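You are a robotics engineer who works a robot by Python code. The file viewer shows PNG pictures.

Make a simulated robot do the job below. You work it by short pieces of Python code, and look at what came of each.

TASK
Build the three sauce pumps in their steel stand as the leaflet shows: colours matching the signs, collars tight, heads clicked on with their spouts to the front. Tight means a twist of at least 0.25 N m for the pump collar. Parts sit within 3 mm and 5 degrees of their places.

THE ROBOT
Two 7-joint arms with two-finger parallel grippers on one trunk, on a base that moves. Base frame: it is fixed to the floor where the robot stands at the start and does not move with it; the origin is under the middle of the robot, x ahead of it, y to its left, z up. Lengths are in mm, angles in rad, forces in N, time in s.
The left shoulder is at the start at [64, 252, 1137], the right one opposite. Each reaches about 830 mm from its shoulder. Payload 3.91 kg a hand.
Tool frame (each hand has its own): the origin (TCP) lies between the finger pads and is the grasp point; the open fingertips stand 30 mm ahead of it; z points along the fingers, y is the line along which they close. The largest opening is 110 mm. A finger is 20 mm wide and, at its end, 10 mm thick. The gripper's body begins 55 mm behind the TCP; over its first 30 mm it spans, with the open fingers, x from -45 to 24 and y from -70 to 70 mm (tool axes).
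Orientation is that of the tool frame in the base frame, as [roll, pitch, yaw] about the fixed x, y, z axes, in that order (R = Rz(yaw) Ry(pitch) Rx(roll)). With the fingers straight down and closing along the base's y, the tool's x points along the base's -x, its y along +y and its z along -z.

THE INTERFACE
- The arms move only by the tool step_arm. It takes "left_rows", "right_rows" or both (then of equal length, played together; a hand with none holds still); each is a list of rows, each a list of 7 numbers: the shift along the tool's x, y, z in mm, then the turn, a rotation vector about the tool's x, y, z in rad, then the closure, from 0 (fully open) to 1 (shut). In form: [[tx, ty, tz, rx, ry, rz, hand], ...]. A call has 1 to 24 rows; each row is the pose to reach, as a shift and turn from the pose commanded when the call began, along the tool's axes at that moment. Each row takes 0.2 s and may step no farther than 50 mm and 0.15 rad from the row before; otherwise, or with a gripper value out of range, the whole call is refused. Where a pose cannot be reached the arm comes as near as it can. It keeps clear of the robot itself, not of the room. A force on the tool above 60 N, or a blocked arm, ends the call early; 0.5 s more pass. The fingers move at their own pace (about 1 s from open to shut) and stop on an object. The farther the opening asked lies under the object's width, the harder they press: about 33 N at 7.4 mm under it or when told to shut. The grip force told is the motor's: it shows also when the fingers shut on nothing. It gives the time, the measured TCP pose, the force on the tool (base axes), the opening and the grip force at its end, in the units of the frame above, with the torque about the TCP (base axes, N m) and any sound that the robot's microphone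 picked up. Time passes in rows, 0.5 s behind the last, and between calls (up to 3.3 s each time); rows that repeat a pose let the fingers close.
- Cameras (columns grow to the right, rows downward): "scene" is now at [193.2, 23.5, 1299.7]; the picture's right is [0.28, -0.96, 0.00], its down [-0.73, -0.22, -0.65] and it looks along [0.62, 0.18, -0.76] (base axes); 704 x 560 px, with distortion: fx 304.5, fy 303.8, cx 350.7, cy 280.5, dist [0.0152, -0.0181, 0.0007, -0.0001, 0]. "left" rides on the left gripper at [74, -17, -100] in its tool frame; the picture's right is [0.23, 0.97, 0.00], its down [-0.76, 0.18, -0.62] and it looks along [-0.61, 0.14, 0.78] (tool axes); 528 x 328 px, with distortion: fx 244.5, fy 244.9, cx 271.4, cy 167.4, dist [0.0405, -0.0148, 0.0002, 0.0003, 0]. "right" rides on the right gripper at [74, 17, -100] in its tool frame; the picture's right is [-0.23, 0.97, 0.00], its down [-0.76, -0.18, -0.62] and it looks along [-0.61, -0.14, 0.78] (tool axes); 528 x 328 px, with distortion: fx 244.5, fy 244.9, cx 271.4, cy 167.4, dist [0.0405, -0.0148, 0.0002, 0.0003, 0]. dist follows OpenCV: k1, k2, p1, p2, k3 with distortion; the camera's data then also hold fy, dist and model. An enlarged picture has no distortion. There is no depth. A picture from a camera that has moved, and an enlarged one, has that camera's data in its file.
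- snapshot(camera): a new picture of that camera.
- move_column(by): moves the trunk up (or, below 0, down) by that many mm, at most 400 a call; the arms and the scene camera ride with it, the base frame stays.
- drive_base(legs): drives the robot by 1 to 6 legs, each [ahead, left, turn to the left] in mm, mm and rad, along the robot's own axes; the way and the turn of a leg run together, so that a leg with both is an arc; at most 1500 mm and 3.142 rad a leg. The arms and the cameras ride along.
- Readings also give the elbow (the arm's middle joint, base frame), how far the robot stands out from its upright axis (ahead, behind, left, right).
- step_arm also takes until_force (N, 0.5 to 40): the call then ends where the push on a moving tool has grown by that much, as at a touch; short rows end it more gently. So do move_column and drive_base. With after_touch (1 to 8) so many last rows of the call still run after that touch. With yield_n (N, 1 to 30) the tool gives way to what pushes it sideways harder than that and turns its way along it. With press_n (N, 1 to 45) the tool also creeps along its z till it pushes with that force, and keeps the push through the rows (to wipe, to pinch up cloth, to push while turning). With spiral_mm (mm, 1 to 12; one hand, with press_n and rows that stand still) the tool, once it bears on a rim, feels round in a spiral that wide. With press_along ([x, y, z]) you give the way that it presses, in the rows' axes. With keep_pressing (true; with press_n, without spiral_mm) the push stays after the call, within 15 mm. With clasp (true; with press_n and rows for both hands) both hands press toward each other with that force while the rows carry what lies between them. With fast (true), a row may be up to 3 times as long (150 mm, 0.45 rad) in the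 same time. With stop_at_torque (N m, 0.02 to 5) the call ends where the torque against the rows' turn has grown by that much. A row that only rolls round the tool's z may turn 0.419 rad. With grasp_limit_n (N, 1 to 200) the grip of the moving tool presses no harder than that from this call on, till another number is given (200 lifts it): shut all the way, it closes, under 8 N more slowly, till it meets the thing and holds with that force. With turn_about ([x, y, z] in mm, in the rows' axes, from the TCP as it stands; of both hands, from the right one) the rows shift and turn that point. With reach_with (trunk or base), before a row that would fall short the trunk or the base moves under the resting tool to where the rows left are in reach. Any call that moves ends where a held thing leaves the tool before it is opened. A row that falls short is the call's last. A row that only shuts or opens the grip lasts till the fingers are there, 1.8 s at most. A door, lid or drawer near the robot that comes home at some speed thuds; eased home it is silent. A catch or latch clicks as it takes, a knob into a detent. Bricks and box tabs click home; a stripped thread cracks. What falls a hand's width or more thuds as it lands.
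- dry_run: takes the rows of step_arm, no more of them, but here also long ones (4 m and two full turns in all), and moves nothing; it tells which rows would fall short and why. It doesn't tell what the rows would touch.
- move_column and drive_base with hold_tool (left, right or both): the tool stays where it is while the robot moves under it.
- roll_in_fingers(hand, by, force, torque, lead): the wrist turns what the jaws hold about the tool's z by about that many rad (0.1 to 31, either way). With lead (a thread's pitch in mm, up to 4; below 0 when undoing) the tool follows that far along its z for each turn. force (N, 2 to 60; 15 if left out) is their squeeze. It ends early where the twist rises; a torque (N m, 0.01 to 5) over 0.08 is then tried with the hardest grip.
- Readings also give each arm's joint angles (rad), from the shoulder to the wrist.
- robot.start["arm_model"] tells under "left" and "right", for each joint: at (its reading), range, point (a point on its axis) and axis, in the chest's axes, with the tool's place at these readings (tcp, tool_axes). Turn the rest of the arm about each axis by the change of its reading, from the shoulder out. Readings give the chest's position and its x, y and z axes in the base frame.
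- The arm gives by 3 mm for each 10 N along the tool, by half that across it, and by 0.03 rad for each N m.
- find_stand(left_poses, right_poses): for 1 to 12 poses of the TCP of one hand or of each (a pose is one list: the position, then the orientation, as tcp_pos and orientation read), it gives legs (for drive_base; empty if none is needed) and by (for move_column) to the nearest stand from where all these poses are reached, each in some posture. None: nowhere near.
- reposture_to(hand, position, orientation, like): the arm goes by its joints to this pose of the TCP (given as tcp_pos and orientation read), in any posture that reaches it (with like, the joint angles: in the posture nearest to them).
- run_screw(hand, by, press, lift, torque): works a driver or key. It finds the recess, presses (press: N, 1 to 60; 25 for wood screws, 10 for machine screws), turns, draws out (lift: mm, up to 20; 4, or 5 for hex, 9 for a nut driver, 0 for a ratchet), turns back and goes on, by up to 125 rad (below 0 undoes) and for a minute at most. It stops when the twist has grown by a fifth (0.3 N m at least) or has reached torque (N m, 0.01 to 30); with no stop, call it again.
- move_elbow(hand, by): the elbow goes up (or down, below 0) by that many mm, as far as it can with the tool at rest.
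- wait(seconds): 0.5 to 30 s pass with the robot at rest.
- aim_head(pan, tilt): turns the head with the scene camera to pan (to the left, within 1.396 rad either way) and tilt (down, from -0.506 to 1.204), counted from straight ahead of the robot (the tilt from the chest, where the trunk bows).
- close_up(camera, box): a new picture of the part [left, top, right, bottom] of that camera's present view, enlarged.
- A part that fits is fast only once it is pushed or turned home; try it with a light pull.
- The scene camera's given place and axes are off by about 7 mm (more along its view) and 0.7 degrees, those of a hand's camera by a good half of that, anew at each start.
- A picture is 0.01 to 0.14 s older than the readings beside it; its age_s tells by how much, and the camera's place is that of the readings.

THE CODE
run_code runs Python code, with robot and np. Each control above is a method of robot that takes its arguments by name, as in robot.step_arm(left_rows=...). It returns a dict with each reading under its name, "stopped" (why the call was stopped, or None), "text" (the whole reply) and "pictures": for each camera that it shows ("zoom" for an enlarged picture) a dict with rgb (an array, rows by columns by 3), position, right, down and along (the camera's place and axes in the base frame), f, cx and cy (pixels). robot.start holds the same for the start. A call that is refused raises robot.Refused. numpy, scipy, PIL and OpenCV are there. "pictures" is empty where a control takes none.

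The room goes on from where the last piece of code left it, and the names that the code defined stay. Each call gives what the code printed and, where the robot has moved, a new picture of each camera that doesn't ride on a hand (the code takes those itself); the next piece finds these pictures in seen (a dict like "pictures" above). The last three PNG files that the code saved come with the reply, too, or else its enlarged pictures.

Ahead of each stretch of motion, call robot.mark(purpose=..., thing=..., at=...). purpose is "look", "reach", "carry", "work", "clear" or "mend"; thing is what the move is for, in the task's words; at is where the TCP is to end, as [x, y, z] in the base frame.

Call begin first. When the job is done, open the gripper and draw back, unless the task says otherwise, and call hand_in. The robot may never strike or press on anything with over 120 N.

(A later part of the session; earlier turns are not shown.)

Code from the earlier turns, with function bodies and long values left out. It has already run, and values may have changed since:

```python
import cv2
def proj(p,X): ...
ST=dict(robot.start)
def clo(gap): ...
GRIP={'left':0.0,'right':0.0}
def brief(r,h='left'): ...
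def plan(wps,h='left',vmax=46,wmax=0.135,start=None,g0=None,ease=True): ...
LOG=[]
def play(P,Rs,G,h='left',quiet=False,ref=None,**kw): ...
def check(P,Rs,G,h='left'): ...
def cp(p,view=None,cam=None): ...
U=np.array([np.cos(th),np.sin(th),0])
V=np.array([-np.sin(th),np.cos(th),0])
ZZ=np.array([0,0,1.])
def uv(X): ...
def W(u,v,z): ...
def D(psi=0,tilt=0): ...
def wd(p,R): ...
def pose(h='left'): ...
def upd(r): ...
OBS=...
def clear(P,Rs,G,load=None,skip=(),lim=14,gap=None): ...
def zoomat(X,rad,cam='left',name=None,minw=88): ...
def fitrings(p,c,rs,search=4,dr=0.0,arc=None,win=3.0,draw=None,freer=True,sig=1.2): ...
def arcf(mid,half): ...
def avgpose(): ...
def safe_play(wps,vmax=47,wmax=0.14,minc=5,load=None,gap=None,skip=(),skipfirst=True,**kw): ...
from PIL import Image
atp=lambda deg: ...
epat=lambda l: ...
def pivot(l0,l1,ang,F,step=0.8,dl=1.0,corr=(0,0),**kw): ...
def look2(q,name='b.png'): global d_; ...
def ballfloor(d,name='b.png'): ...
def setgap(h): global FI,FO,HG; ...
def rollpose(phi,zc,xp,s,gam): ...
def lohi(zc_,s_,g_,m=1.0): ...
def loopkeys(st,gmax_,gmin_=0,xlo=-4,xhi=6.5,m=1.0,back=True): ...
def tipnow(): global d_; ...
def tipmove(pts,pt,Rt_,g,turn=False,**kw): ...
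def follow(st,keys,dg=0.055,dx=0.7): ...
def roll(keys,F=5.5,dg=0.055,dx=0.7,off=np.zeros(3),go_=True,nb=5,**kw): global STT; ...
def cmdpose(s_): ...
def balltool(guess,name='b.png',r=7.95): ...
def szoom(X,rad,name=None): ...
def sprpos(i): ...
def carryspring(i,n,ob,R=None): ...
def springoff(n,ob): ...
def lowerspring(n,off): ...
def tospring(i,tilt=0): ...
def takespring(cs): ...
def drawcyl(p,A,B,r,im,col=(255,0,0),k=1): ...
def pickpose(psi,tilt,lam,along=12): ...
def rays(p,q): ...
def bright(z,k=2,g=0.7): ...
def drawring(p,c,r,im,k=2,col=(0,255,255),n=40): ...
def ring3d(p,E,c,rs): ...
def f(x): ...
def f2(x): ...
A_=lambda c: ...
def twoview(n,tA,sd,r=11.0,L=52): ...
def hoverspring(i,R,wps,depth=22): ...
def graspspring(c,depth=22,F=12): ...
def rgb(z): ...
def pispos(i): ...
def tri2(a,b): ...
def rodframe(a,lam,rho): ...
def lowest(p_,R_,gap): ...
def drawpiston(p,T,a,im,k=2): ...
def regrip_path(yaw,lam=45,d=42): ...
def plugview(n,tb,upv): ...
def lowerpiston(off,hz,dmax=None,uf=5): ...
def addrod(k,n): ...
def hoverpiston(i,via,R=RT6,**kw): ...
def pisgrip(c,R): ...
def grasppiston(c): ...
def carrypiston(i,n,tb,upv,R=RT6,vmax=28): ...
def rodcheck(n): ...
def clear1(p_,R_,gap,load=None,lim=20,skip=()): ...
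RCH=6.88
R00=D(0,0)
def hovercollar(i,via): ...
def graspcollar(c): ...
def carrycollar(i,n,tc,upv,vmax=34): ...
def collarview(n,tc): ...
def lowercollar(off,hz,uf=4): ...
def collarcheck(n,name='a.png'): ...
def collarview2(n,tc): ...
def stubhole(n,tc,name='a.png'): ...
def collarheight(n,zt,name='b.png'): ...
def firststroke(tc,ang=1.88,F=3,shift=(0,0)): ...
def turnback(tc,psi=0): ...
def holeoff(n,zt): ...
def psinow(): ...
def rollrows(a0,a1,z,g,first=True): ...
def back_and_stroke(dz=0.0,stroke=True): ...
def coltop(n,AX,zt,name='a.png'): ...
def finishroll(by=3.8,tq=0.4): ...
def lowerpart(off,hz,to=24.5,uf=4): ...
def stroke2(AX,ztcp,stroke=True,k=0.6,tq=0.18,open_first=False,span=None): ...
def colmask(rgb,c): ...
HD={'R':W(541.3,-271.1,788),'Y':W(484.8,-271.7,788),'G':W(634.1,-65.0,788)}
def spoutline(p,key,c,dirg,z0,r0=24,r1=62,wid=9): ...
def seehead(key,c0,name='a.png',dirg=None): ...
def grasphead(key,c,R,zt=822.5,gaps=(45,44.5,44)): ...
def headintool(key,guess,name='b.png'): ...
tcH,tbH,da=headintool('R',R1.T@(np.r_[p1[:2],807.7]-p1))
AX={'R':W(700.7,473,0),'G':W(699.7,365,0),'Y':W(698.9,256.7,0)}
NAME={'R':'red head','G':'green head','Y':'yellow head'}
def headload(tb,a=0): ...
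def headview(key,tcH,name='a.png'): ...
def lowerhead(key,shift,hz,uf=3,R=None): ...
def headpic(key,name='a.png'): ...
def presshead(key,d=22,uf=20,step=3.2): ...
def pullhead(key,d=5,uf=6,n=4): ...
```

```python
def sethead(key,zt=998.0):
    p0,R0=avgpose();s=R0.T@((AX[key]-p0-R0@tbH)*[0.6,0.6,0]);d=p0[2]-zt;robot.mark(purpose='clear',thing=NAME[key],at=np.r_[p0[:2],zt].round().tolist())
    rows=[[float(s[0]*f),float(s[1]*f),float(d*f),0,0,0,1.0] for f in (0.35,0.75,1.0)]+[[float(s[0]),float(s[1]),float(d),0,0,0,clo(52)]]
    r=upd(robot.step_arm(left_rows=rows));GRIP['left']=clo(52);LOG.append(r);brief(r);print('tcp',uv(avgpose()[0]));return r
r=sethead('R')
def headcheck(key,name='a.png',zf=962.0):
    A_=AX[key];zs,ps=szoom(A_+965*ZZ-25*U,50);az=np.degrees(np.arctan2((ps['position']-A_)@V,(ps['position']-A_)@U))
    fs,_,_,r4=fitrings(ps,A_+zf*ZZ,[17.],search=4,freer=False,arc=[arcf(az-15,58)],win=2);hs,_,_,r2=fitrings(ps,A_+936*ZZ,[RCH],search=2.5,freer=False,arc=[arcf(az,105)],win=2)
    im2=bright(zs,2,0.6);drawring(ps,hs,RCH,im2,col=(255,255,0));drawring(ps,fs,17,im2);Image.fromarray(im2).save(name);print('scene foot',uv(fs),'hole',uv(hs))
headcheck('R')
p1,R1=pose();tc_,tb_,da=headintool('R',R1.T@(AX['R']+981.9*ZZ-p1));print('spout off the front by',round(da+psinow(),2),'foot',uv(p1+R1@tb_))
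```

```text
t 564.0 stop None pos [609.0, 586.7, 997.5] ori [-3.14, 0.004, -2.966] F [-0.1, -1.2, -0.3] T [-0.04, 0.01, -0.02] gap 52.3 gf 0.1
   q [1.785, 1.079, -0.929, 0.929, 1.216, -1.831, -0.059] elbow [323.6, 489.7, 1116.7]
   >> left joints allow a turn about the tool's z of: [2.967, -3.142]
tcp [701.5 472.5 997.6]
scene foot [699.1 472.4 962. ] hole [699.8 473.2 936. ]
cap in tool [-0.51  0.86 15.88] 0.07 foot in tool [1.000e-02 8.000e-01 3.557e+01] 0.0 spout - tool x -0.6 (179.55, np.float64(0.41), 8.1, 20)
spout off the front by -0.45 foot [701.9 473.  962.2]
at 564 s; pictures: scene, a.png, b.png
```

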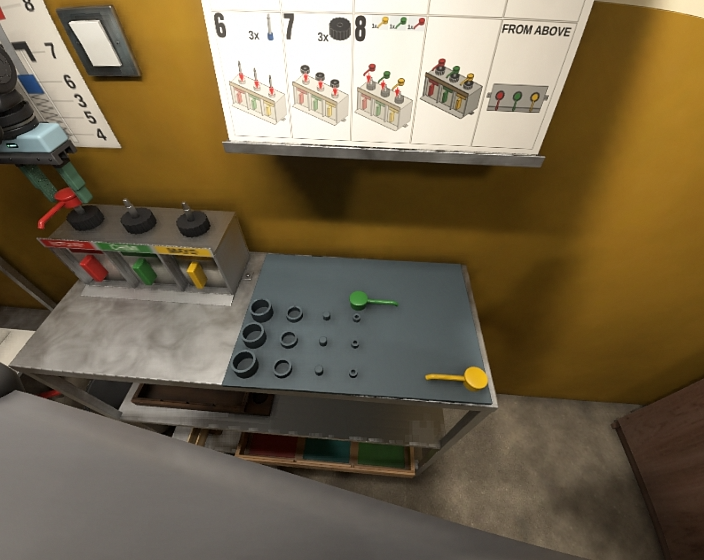

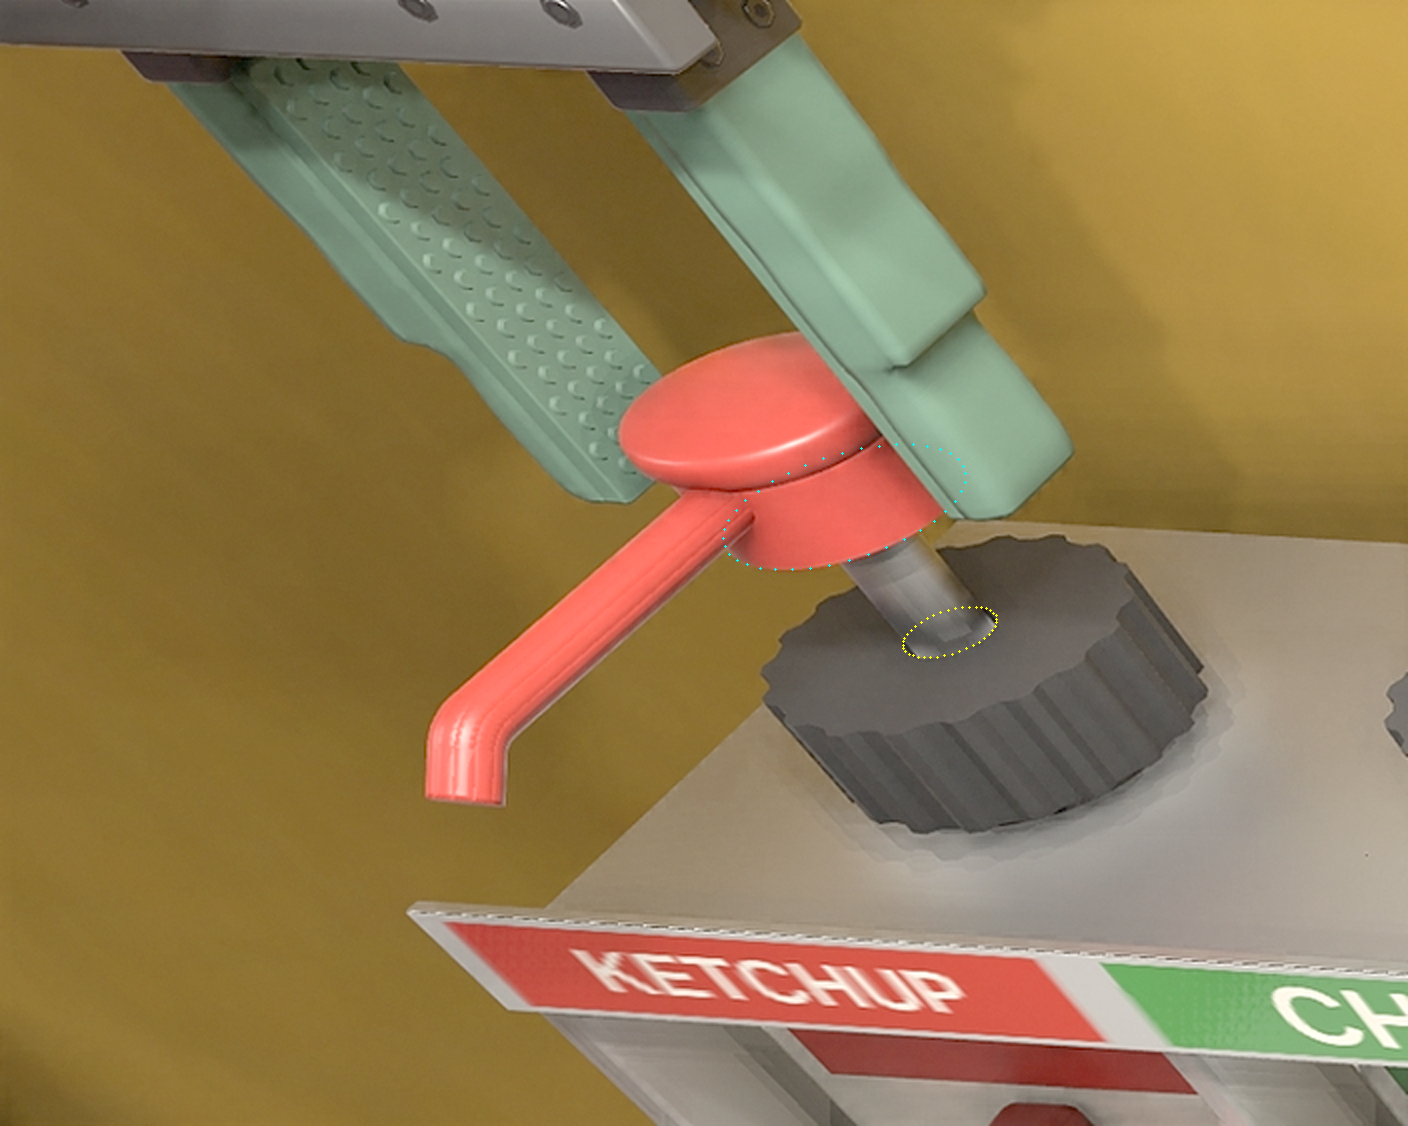

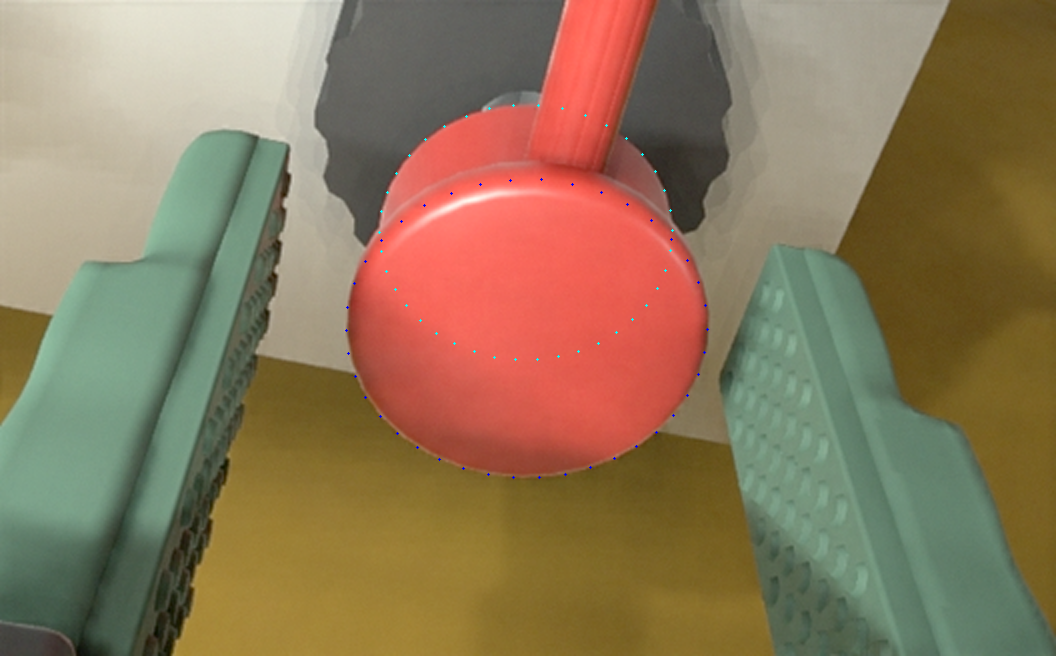

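```python
OBS['topR']=('c',700.7,473,19,936,987);OBS['spoutR']=('b',616,690,467,479,960,981)
RG=D(93,0)
via=[(W(699,472,1021),D(1,0),None),(W(655,430,1030),D(14,0),None),(W(580,290,990),D(40,0),clo(46)),(W(572,140,912),D(68,0),None),(W(606,25,853),D(88,0),None),(W(630,-35,846),RG,None),(HD['G']+57*ZZ,RG,clo(45))]
ref=avgpose();P,Rs,G=plan(via,vmax=47,wmax=0.14,start=ref);print(clear(P,Rs,G,lim=25),check(P,Rs,G),len(P))
print(clear1(HD['G']+41.5*ZZ,RG,44,lim=30),wd(HD['G']+41.5*ZZ,RG))
```

```text
({('finger', 'rod2'): (19.1, 0), ('finger', 'topR'): (6.1, 0), ('finger', 'spoutR'): (15.8, 1), ('wrist', 'ledge'): (0.3, 13), ('finger', 'peg2'): (15.4, 14), ('finger', 'hG'): (5.1, 15), ('finger', 'post2'): (17.0, 15), ('finger', 'spG'): (19.3, 15)}, 'wrist dist', 391, 600) every row is in reach 16
{('finger', 'mat'): 11.5, ('finger', 'table'): 19.5, ('finger', 'hG'): 3.3, ('finger', 'post2'): 1.5, ('finger', 'spG'): 16.4, ('wrist', 'ledge'): 23.5} 528
at 564 s; pictures: scene
```

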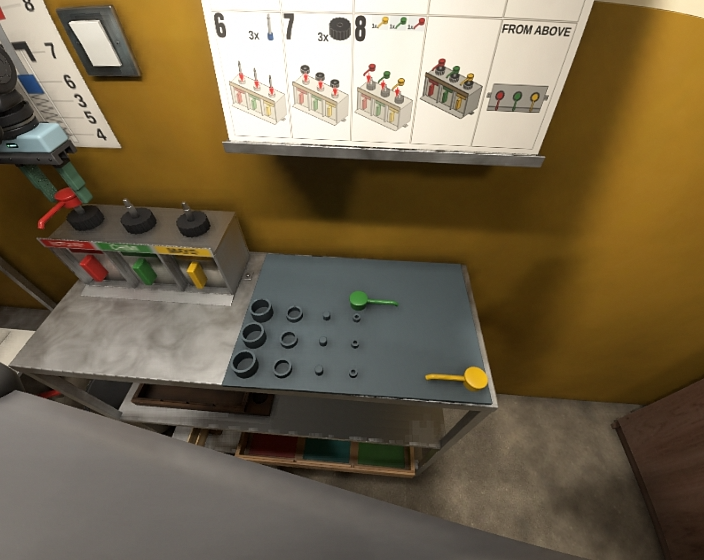

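```python
via=[(W(699,472,1021),D(1,0),None),(W(655,430,1030),D(14,0),None),(W(578,290,988),D(40,0),clo(46)),(W(565,140,902),D(68,0),None),(W(592,35,849),D(87,0),None),(W(628,-30,843),RG,None),(HD['G']+55.5*ZZ,RG,clo(45))]
robot.mark(purpose='reach',thing='green head',at=(HD['G']+41.5*ZZ).round().tolist())
r=safe_play(via,minc=3.5)
cb,ct=seehead('G',HD['G'],name='g.png')
```

```text
({('finger', 'topR'): (6.1, 0), ('wrist', 'ledge'): (7.6, 13), ('finger', 'peg2'): (11.8, 14), ('finger', 'hG'): (3.7, 15)}, 'wrist dist', 387, 600) 16
t 567.8 stop None pos [634.1, 46.1, 844.8] ori [-3.141, 0.001, -1.35] F [0.6, 0.0, -0.4] T [0.03, 0.01, -0.05] gap 45.5 gf 0.0
   q [1.525, 0.3, -1.134, 1.412, 1.047, -1.738, 2.751] elbow [440.1, 280.4, 998.8]
   >> left joints allow a turn about the tool's z of: [5.76, -0.524]
foot [634.3 -65.3 788. ] 0.1 cap [634.5 -66.  807.7] [18.94] 0.16 tcp [633.6 -65.1 843.9]
[(799, (-91.75, np.float64(1.85), 8.1, 20)), (801, (-91.7, np.float64(2.07), 8.0, 20))]
at 568 s; pictures: scene
```

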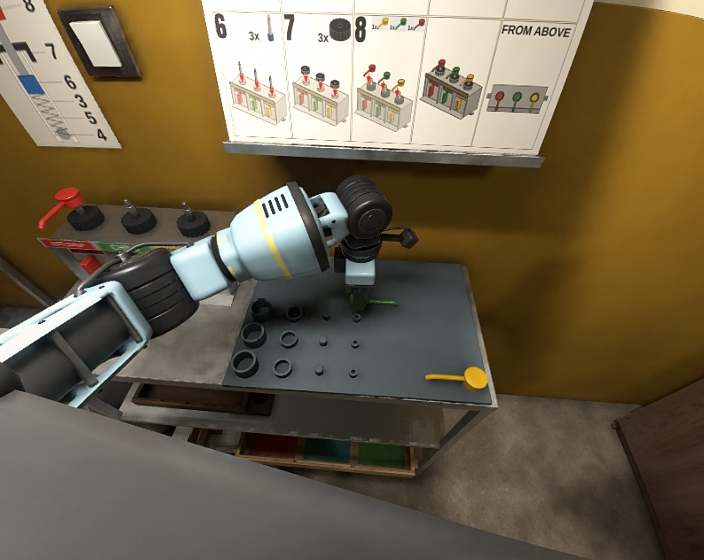

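```python
z2=zoomat(HD['G']+12*ZZ-35*V,56);p2=cp(z2,cam='left');im=bright(z2,2,0.7);drawring(p2,cb,17,im);drawring(p2,ct,18.9,im,col=(0,0,255))
for s in range(20,66,5):
    for t in (-4.2,0,4.2):
        x_,y_=proj(p2,np.r_[ct[:2],800]-s*V+t*U)[0];cv2.circle(im,(int(2*x_),int(2*y_)),1,(255,0,0),-1)
Image.fromarray(im).save('a.png')
m=colmask(z2['rgb'],'G');Image.fromarray((m.clip(0,0.4)*630).astype(np.uint8)).save('b.png')
```

```text
at 568 s; pictures: a.png, b.png
```

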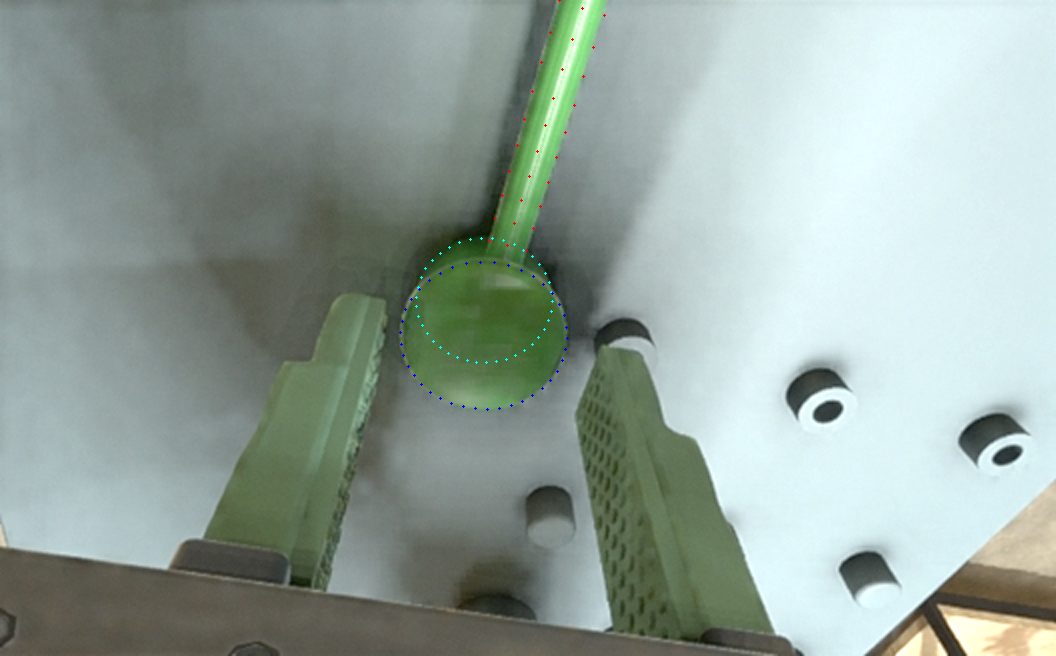

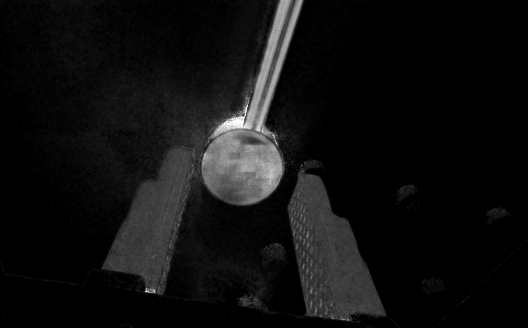

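```python
cG=(cb+ct)/2
r=grasphead('G',cG+0.3*U,D(90.4,0),zt=829.5)
p1,R1=pose();tcH,tbH,da=headintool('G',R1.T@(np.r_[p1[:2],807.7]-p1))
```

```text
t 569.4 stop None pos [636.0, 44.3, 829.4] ori [3.14, 0.003, -1.386] F [-0.3, 0.4, 0.8] T [-0.02, 0.01, 0.01] gap 36.5 gf 32.5
   q [1.508, 0.295, -1.147, 1.388, 1.031, -1.707, 2.702] elbow [436.0, 279.2, 993.8]
   >> left joints allow a turn about the tool's z of: [5.76, -0.524]
cap in tool [-0.51 -0.09 21.91] 0.1 foot in tool [-0.4   0.09 41.61] 0.05 spout - tool x -2.85 (-92.16, np.float64(2.23), 8.0, 20)
at 569 s; pictures: scene, b.png
```

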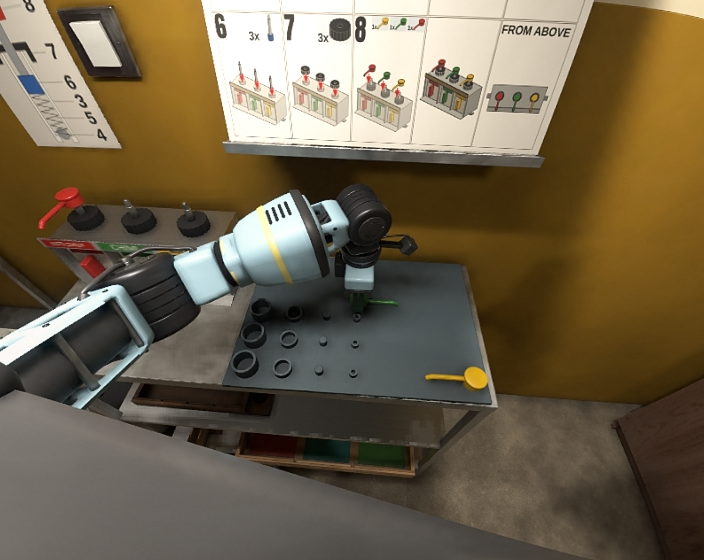

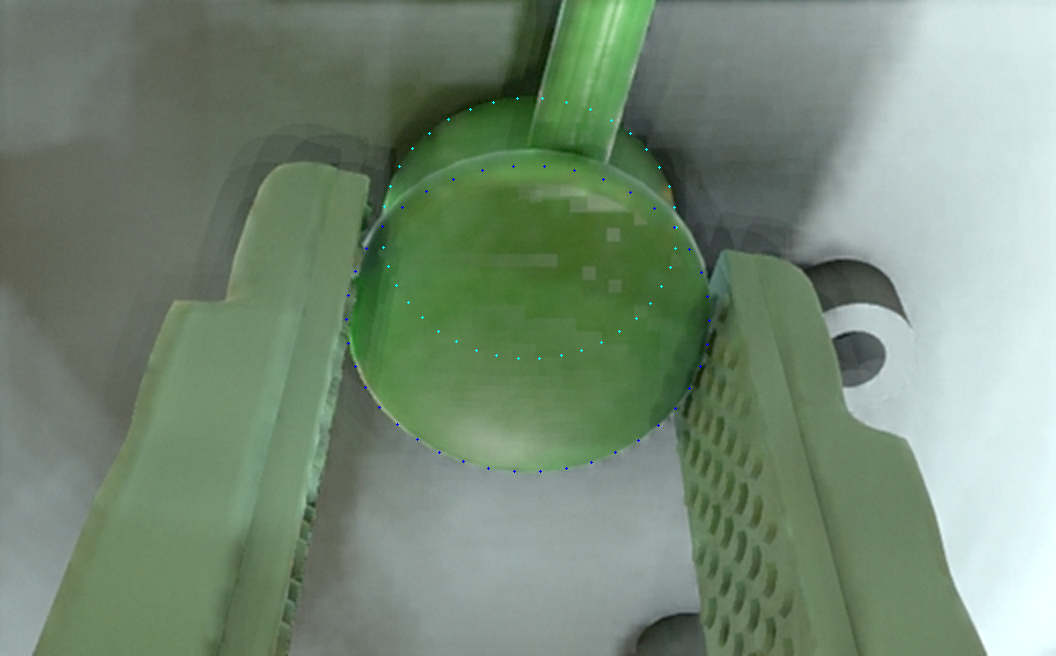

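```python
for k_ in ('hG','spG'): OBS.pop(k_,None)
p0,R0=pose();u_,v_,z_=uv(p0)
tg=AX['G']+(976+8)*ZZ-R00@tbH;ut,vt,zt=uv(tg)
wps=[(W(u_-2,v_,z_+15),None,None),(W(603,v_+10,z_+22),D(88,0),None),(W(570,v_+50,z_+42),D(78,0),None),(W(560,110,915),D(50,0),None),(W(588,255,995),D(14,0),None),(W(ut-55,vt-22,zt+7),R00,None),(W(ut-8,vt-2,zt+5),None,None),(tg,None,None)]
P,Rs,G=plan(wps,vmax=34);cl=clear(P,Rs,G,load=headload(tbH),gap=37,lim=20,skip=('mat','table'));ck=check(P,Rs,G);print(len(P),cl,ck)
```

```text
19 ({('finger', 'post2'): (7.2, 0), ('wrist', 'ledge'): (2.3, 1), ('load', 'post2'): (8.1, 0), ('load', 'rod1'): (7.0, 18), ('wrist', 'switch'): (17.8, 18)}, 'wrist dist', 387, 557) every row is in reach
at 569 s; pictures: scene
```

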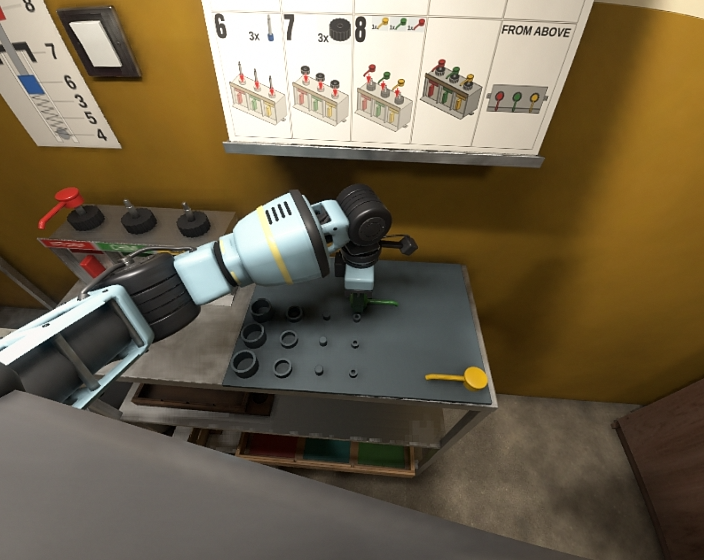

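```python
wps[0]=(W(u_-2,v_,z_+14),None,None);wps[1]=(W(600,v_+10,z_+19),D(88,0),None)
P,Rs,G=plan(wps,vmax=34);cl=clear(P,Rs,G,load=headload(tbH),gap=37,lim=20,skip=('mat','table'));ck=check(P,Rs,G);print(len(P),cl,ck)
assert 'every row' in ck and all(v[0]>4 for v in cl[0].values())
robot.mark(purpose='carry',thing='green head',at=tg.round().tolist())
r=play(P,Rs,G);assert not r['stopped']
foot,h_,hs,ss,fs,n_,d_,da=headview('G',tcH)
```

```text
19 ({('finger', 'post2'): (6.8, 0), ('wrist', 'ledge'): (5.0, 1), ('load', 'post2'): (6.9, 1), ('load', 'peg2'): (18.8, 2), ('load', 'rod1'): (7.0, 18), ('wrist', 'switch'): (17.8, 18)}, 'wrist dist', 387, 557) every row is in reach
t 573.6 stop None pos [627.4, 481.7, 1024.4] ori [3.14, -0.004, -2.971] F [-0.2, -0.3, -0.2] T [-0.02, -0.01, -0.01] gap 36.5 gf 33.3
   q [1.813, 1.045, -0.991, 1.222, 1.325, -1.906, 0.276] elbow [332.6, 484.9, 1121.8]
   >> left joints allow a turn about the tool's z of: [3.142, -2.618]
cap in tool [-0.49  0.42 21.91] 0.07 foot in tool [-0.33  0.05 41.61] 0.01 spout - tool x -0.4 (179.49, np.float64(0.62), 8.0, 20)
hand: foot - collar hole [ 0.3  1.2 47.9] 0.04 foot z 983.9 lean [-0.06  0.06] psi -0.1
scene: hole [699.2 365.2 936. ] shoulder [698.2 364.  961.7] foot [698.  364.2 983.9] [0.14 0.13 0.11] | across view: foot-hole 0.17 shoulder-hole -0.16 along -1.53 -1.53 n [-0.71  0.71  0.  ]
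at 574 s; pictures: scene, c.png, a.png
```

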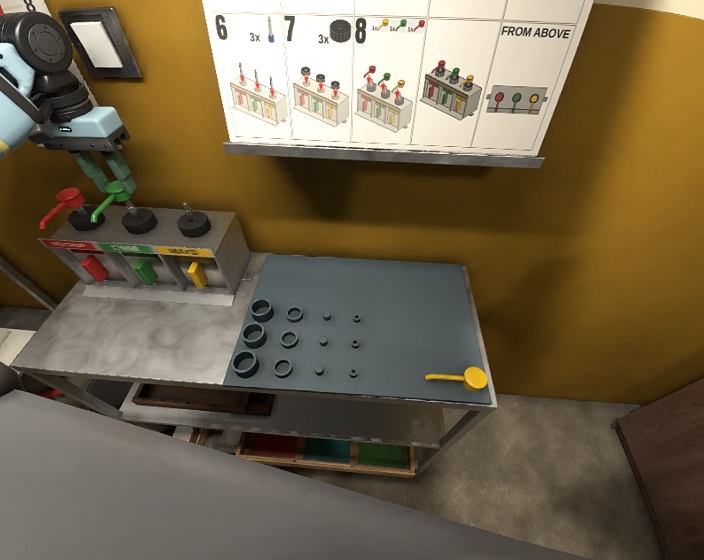

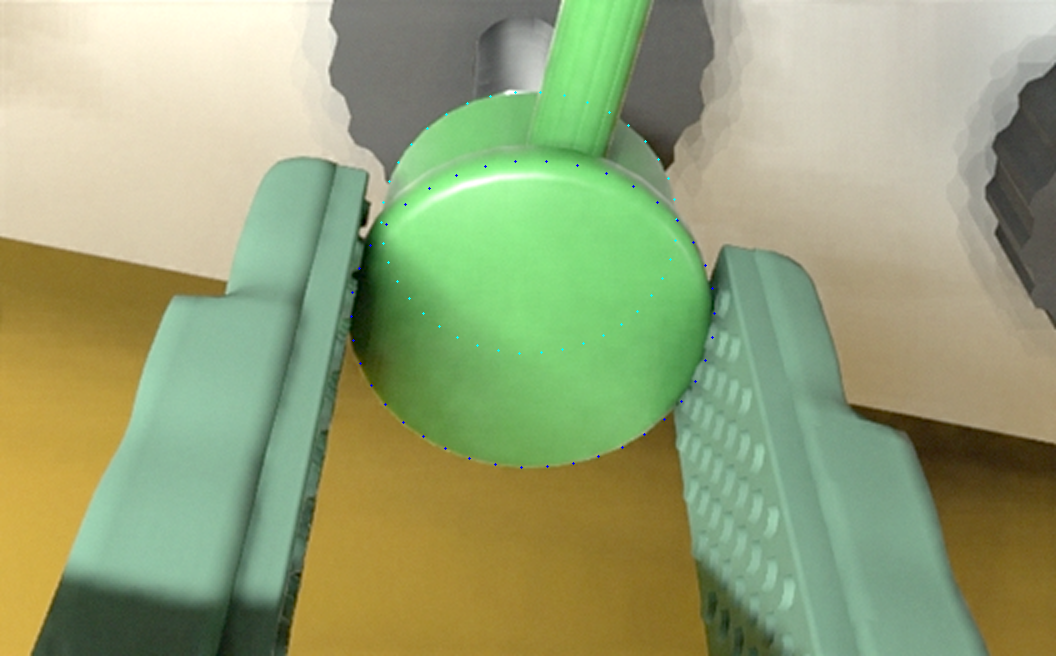

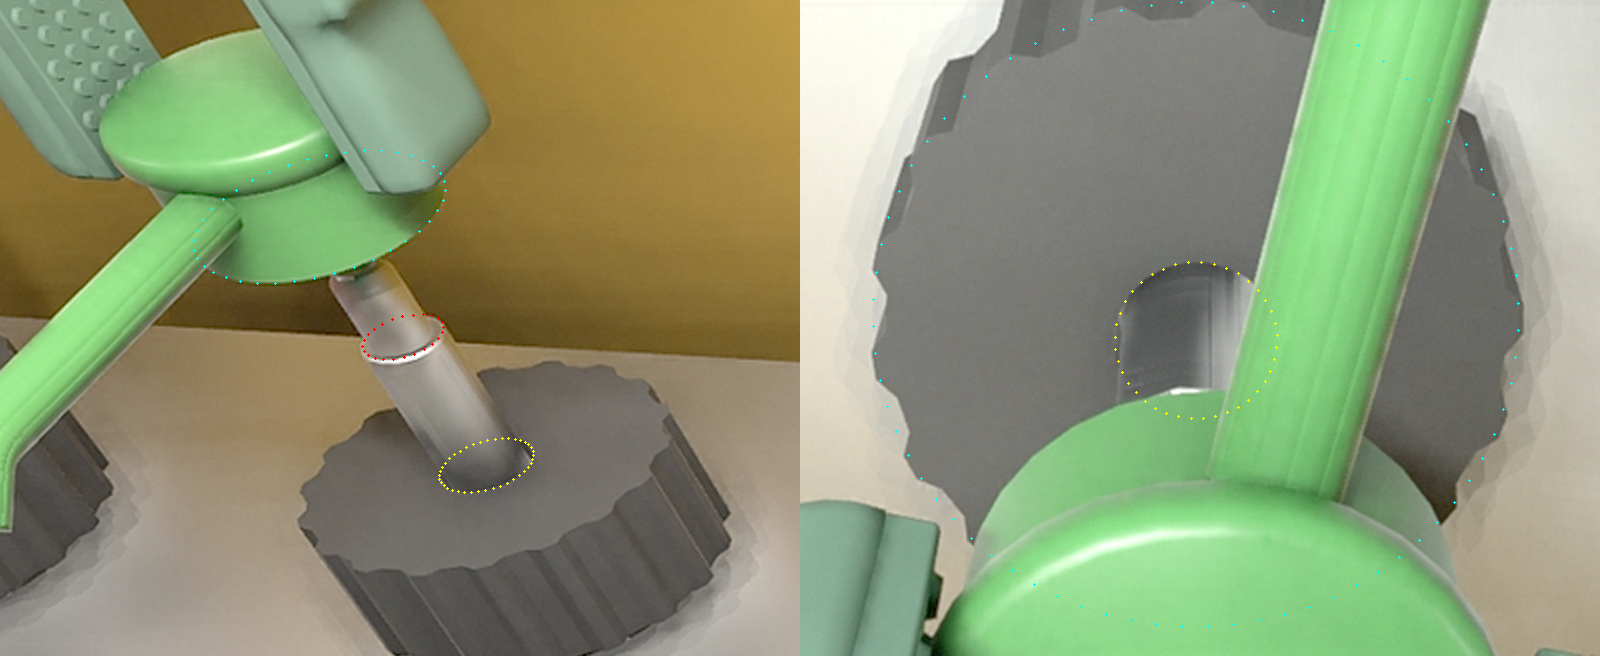

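```python
def clickhead(key,shift,hz,uf=20):
    p0,R0=pose();q=p0+np.array(shift);ds=np.r_[1.5,4,np.arange(7.5,hz+29.5,3.4)]
    P=np.array([q-x_*ZZ for x_ in ds]);robot.mark(purpose='work',thing=NAME[key],at=(q-(hz+14)*ZZ).round().tolist())
    z0=avgpose()[0][2];r=play(P,np.array([R0]*len(P)),np.ones(len(P)),until_force=uf);print(len(P),'rows; foot now',round(avgpose()[0][2]-z0+hz,1),'from the stub top; tcp',uv(avgpose()[0]));return r
r=clickhead('G',W(-0.7,-1.3,0),7.8)
headpic('G')
```

```text
t 576.5 stop stopped in row 11 (left hand): the force on the tool changed by as much as was asked; the commanded pose now lies on the row's line, as far along as the tool got pos [627.4, 479.8, 1002.6] ori [3.138, 0.006, -2.968] F [-0.9, -1.1, 1.8] T [0.03, -0.03, 0.03] gap 36.5 gf 32.7
   q [1.758, 1.058, -0.981, 1.255, 1.323, -1.857, 0.295] elbow [329.0, 485.8, 1111.9]
   >> left joints allow a turn about the tool's z of: [3.316, -2.793] | heard: snap | stopped in row 11 (left hand): the force on the tool changed by as much as was asked; the commanded pose now lies on the row's line, as far along as the tool got
11 rows; foot now -14.0 from the stub top; tcp [ 701.2  363.4 1003.2]
at 576 s; pictures: scene, a.png
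```

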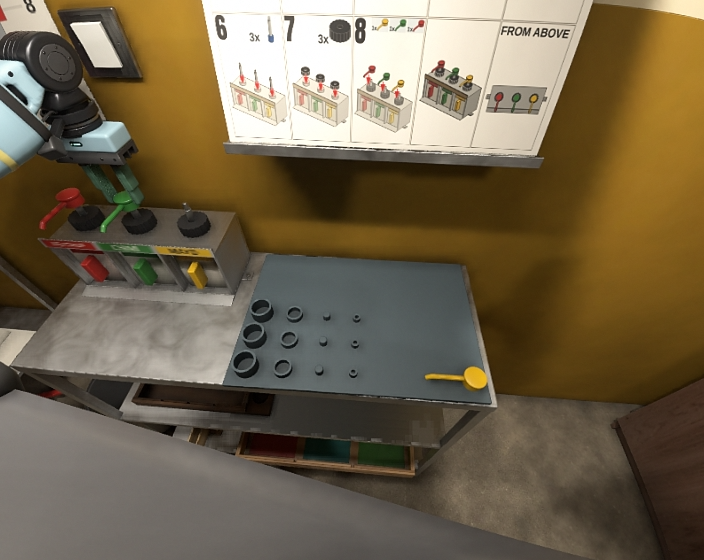

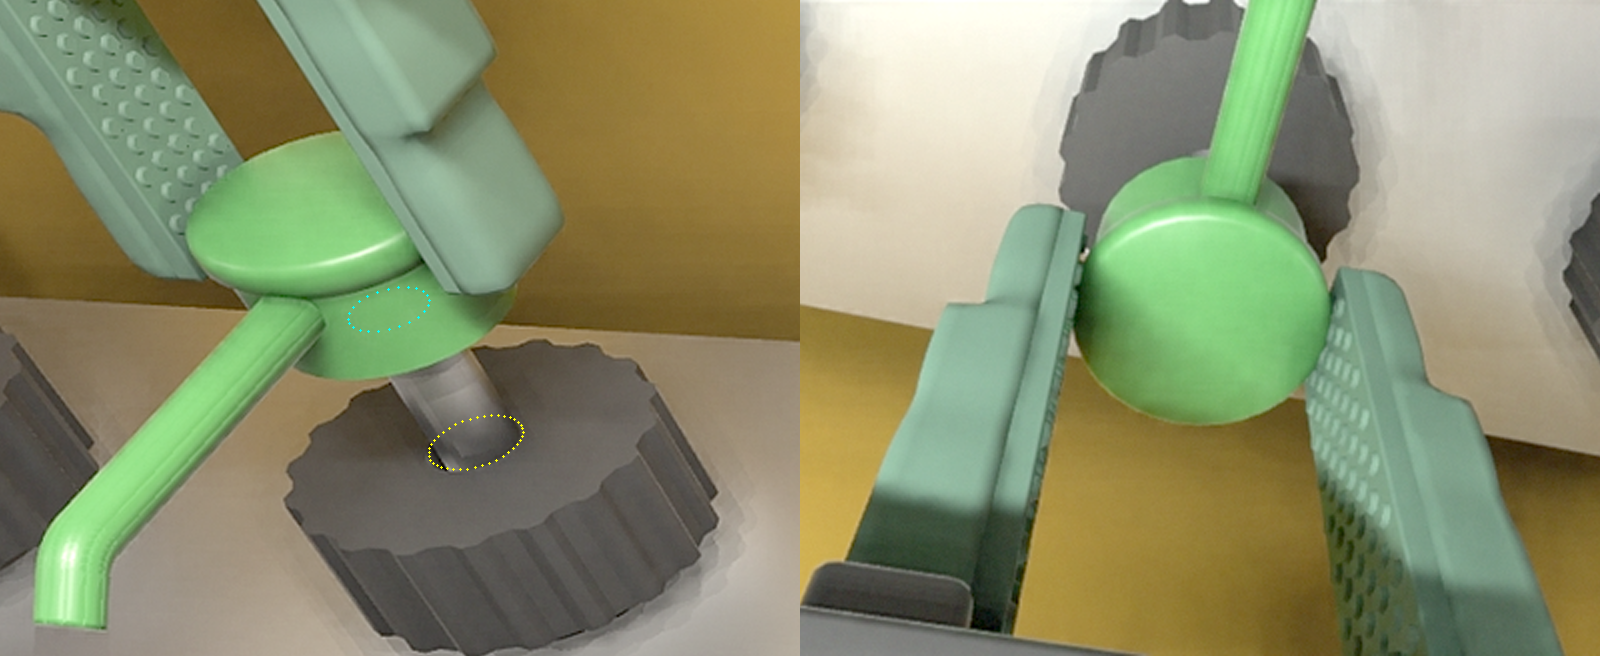

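```python
r=pullhead('G',d=12,uf=6,n=4)
headpic('G')
```

```text
t 577.7 stop None pos [626.7, 479.1, 1013.0] ori [-3.135, -0.003, -2.967] F [-0.5, -0.1, 0.1] T [-0.01, -0.05, -0.02] gap 36.5 gf 32.9
   q [1.778, 1.051, -0.974, 1.237, 1.326, -1.885, 0.286] elbow [328.2, 484.1, 1116.1]
   >> left joints allow a turn about the tool's z of: [3.316, -2.618]
tcp [ 700.1  363.6 1013.4] rose 10.2
at 578 s; pictures: scene, a.png
```

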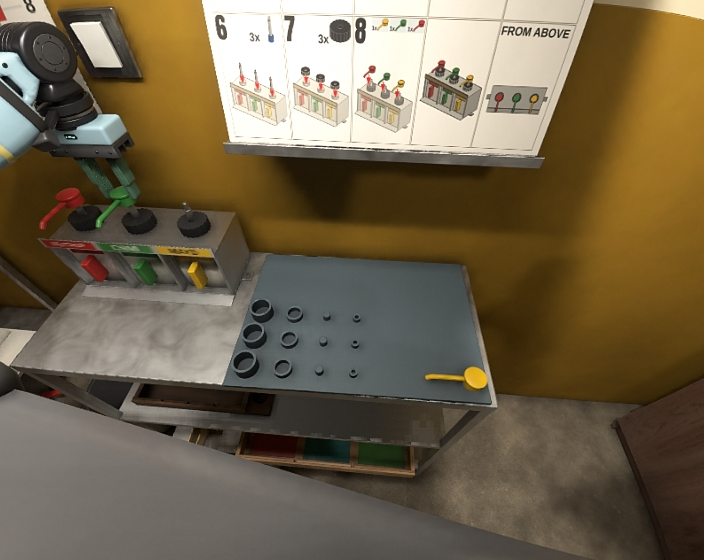

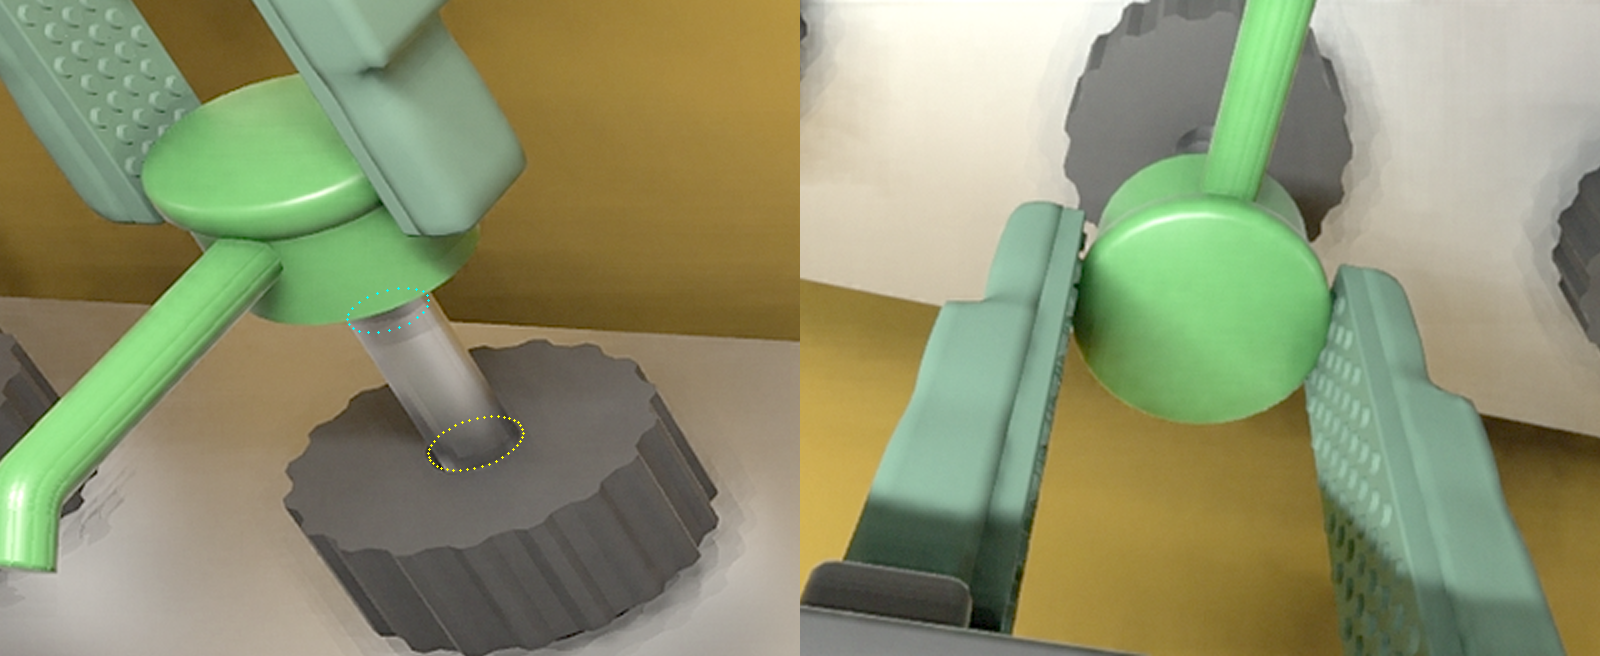

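```python
r=sethead('G',zt=1004.0)
headcheck('G')
p1,R1=pose();tc_,tb_,da=headintool('G',R1.T@(AX['G']+982.2*ZZ-p1));print('spout off the front by',round(da+psinow(),2),'foot',uv(p1+R1@tb_))
```

```text
t 578.7 stop None pos [626.8, 480.0, 1004.5] ori [-3.135, -0.003, -2.967] F [-0.3, -0.6, 0.3] T [0.04, -0.01, 0.01] gap 52.2 gf 0.0
   q [1.759, 1.054, -0.974, 1.239, 1.326, -1.866, 0.284] elbow [329.7, 485.7, 1114.7]
   >> left joints allow a turn about the tool's z of: [3.316, -2.793]
tcp [ 700.5  364.4 1004.6]
scene foot [698.1 363.8 962. ] hole [699.2 365.2 936. ]
cap in tool [ 0.89  0.19 22.54] 0.06 foot in tool [ 0.91  0.2  42.24] 0.03 spout - tool x -0.42 (179.73, np.float64(0.33), 7.9, 20)
spout off the front by -0.27 foot [699.7 364.2 962.5]
at 579 s; pictures: scene, a.png, b.png
```

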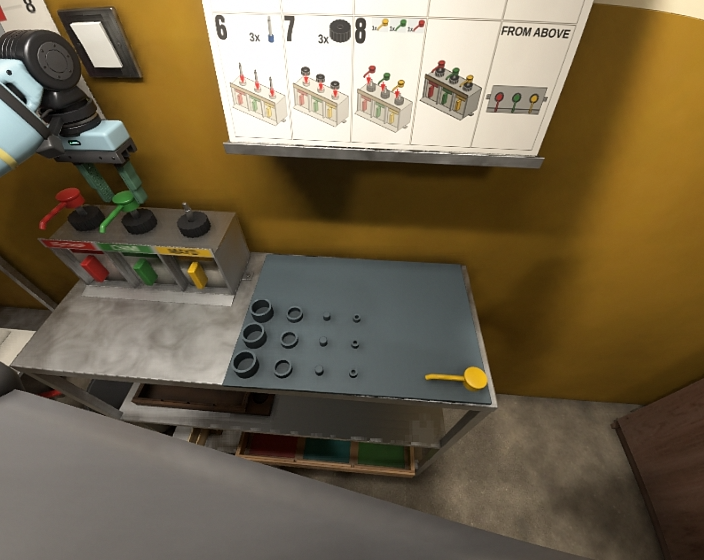

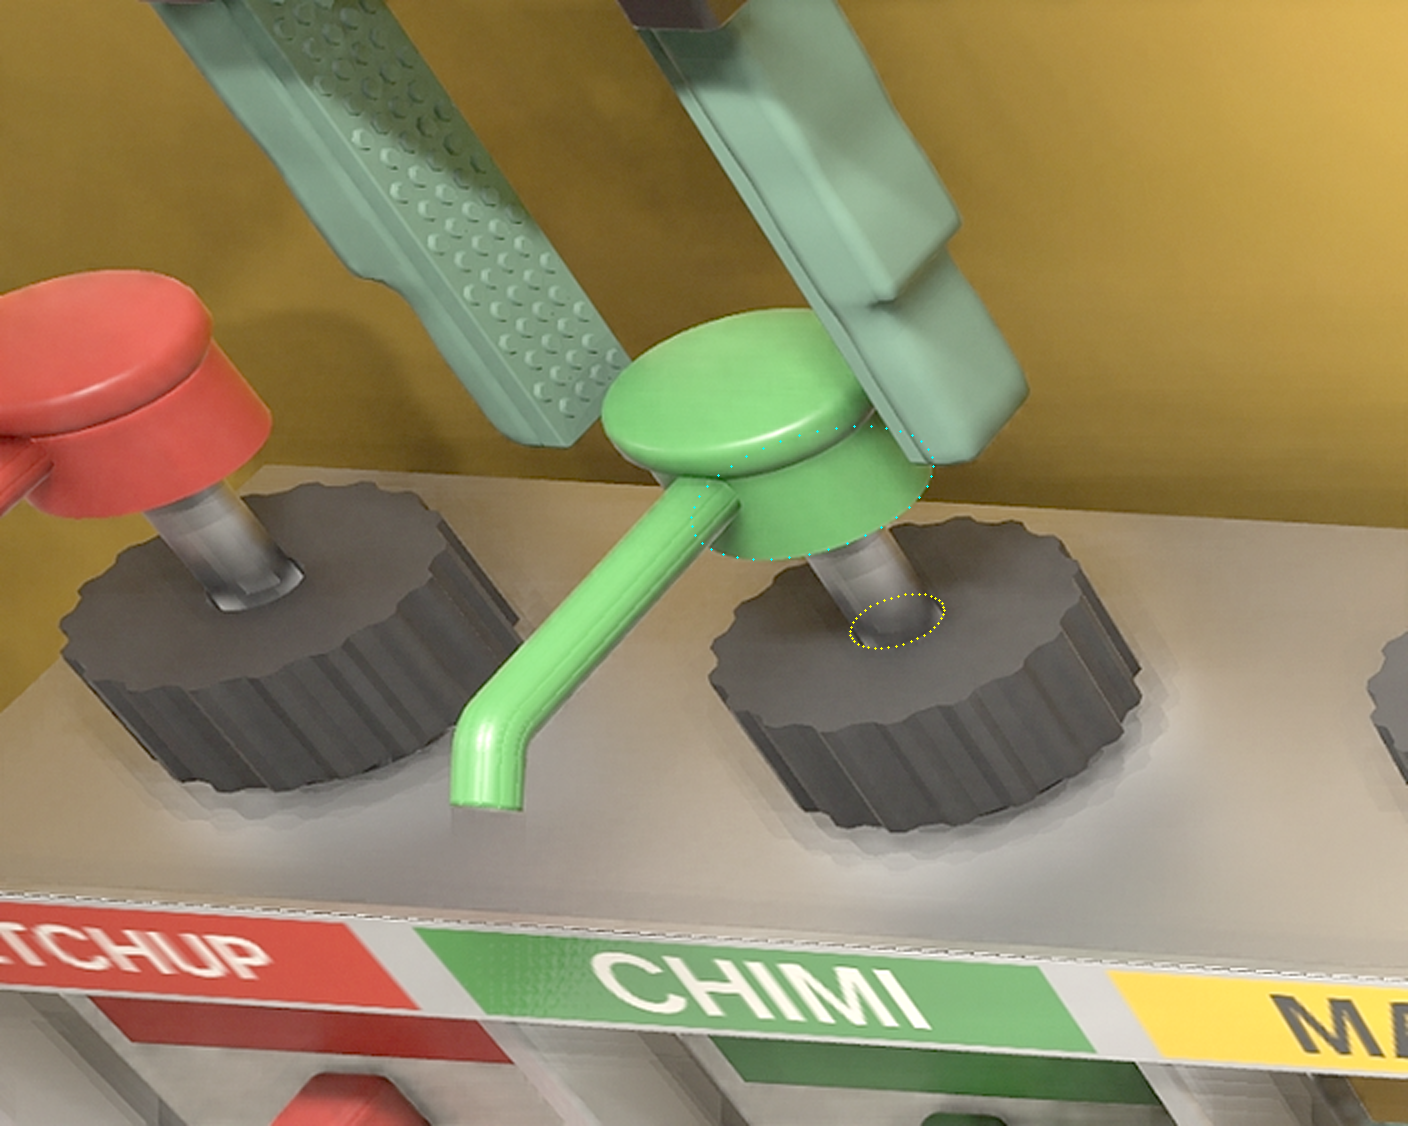

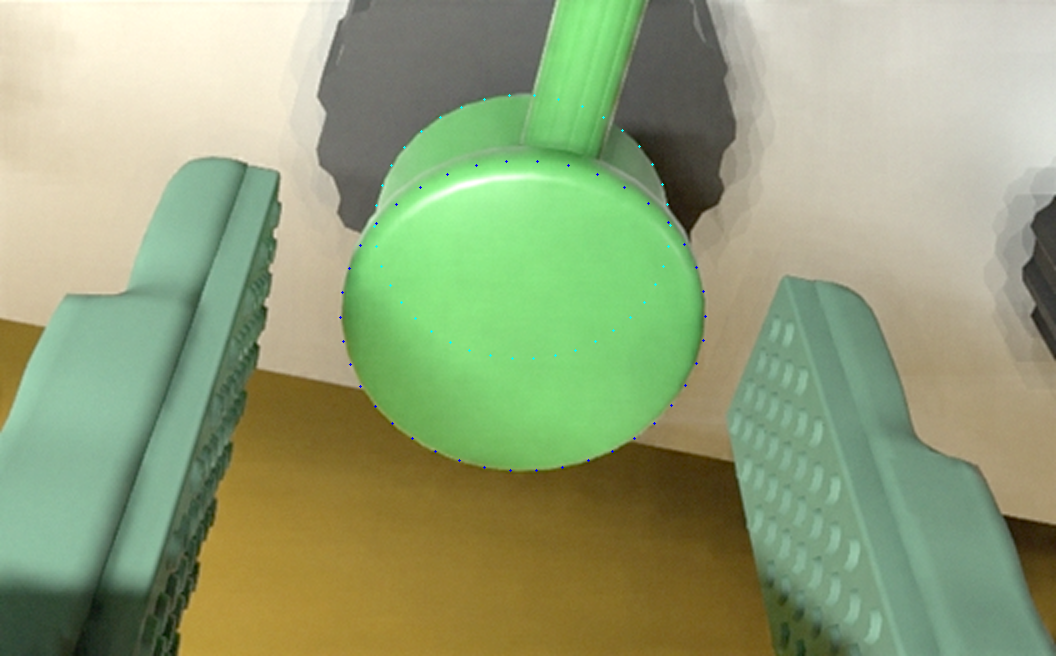

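```python
OBS['topG']=('c',699.7,365,19,936,987);OBS['spoutG']=('b',616,690,359,371,960,981)
RY=D(-89,0);HY=W(483.8,-273,788)
via=[(W(698,364.5,1024),D(-1,0),None),(W(652,325,1030),D(-14,0),None),(W(570,190,990),D(-38,0),clo(50)),(W(510,10,925),D(-66,0),None),(W(486,-200,872),RY,None),(HY+60*ZZ,RY,clo(50))]
robot.mark(purpose='reach',thing='yellow head',at=(HY+35*ZZ).round().tolist())
r=safe_play(via,minc=5)
cb,ct=seehead('Y',HY,name='g.png')
z2=zoomat(HY+12*ZZ+35*V,56);p2=cp(z2,cam='left');im=bright(z2,2,0.7);drawring(p2,cb,17,im);drawring(p2,ct,18.9,im,col=(0,0,255))
for s in range(20,66,5):
    for t in (-4.2,0,4.2):
        x_,y_=proj(p2,np.r_[ct[:2],800]+s*V+t*U)[0];cv2.circle(im,(int(2*x_),int(2*y_)),1,(255,0,0),-1)
Image.fromarray(im).save('a.png')
```

```text
({('finger', 'topG'): (6.2, 0), ('finger', 'hY'): (8.3, 17)}, 'wrist dist', 361, 554) 18
t 582.7 stop None pos [520.5, -183.4, 846.0] ori [3.138, -0.006, 1.755] F [-0.8, -0.7, -0.3] T [0.0, -0.01, -0.02] gap 49.9 gf 0.0
   q [1.67, -0.192, -1.487, 1.251, 1.192, -1.609, 0.037] elbow [447.1, 115.5, 1038.2]
   >> left joints allow a turn about the tool's z of: [2.967, -3.142]
foot [ 482.7 -272.7  788. ] 0.04 cap [ 482.8 -272.6  807.7] [18.85] 0.06 tcp [ 481.  -270.2  845.7]
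[(799, (90.62, np.float64(-2.2), 13.5, 20)), (801, (90.53, np.float64(-2.01), 13.7, 20))]
at 583 s; pictures: scene, a.png
```

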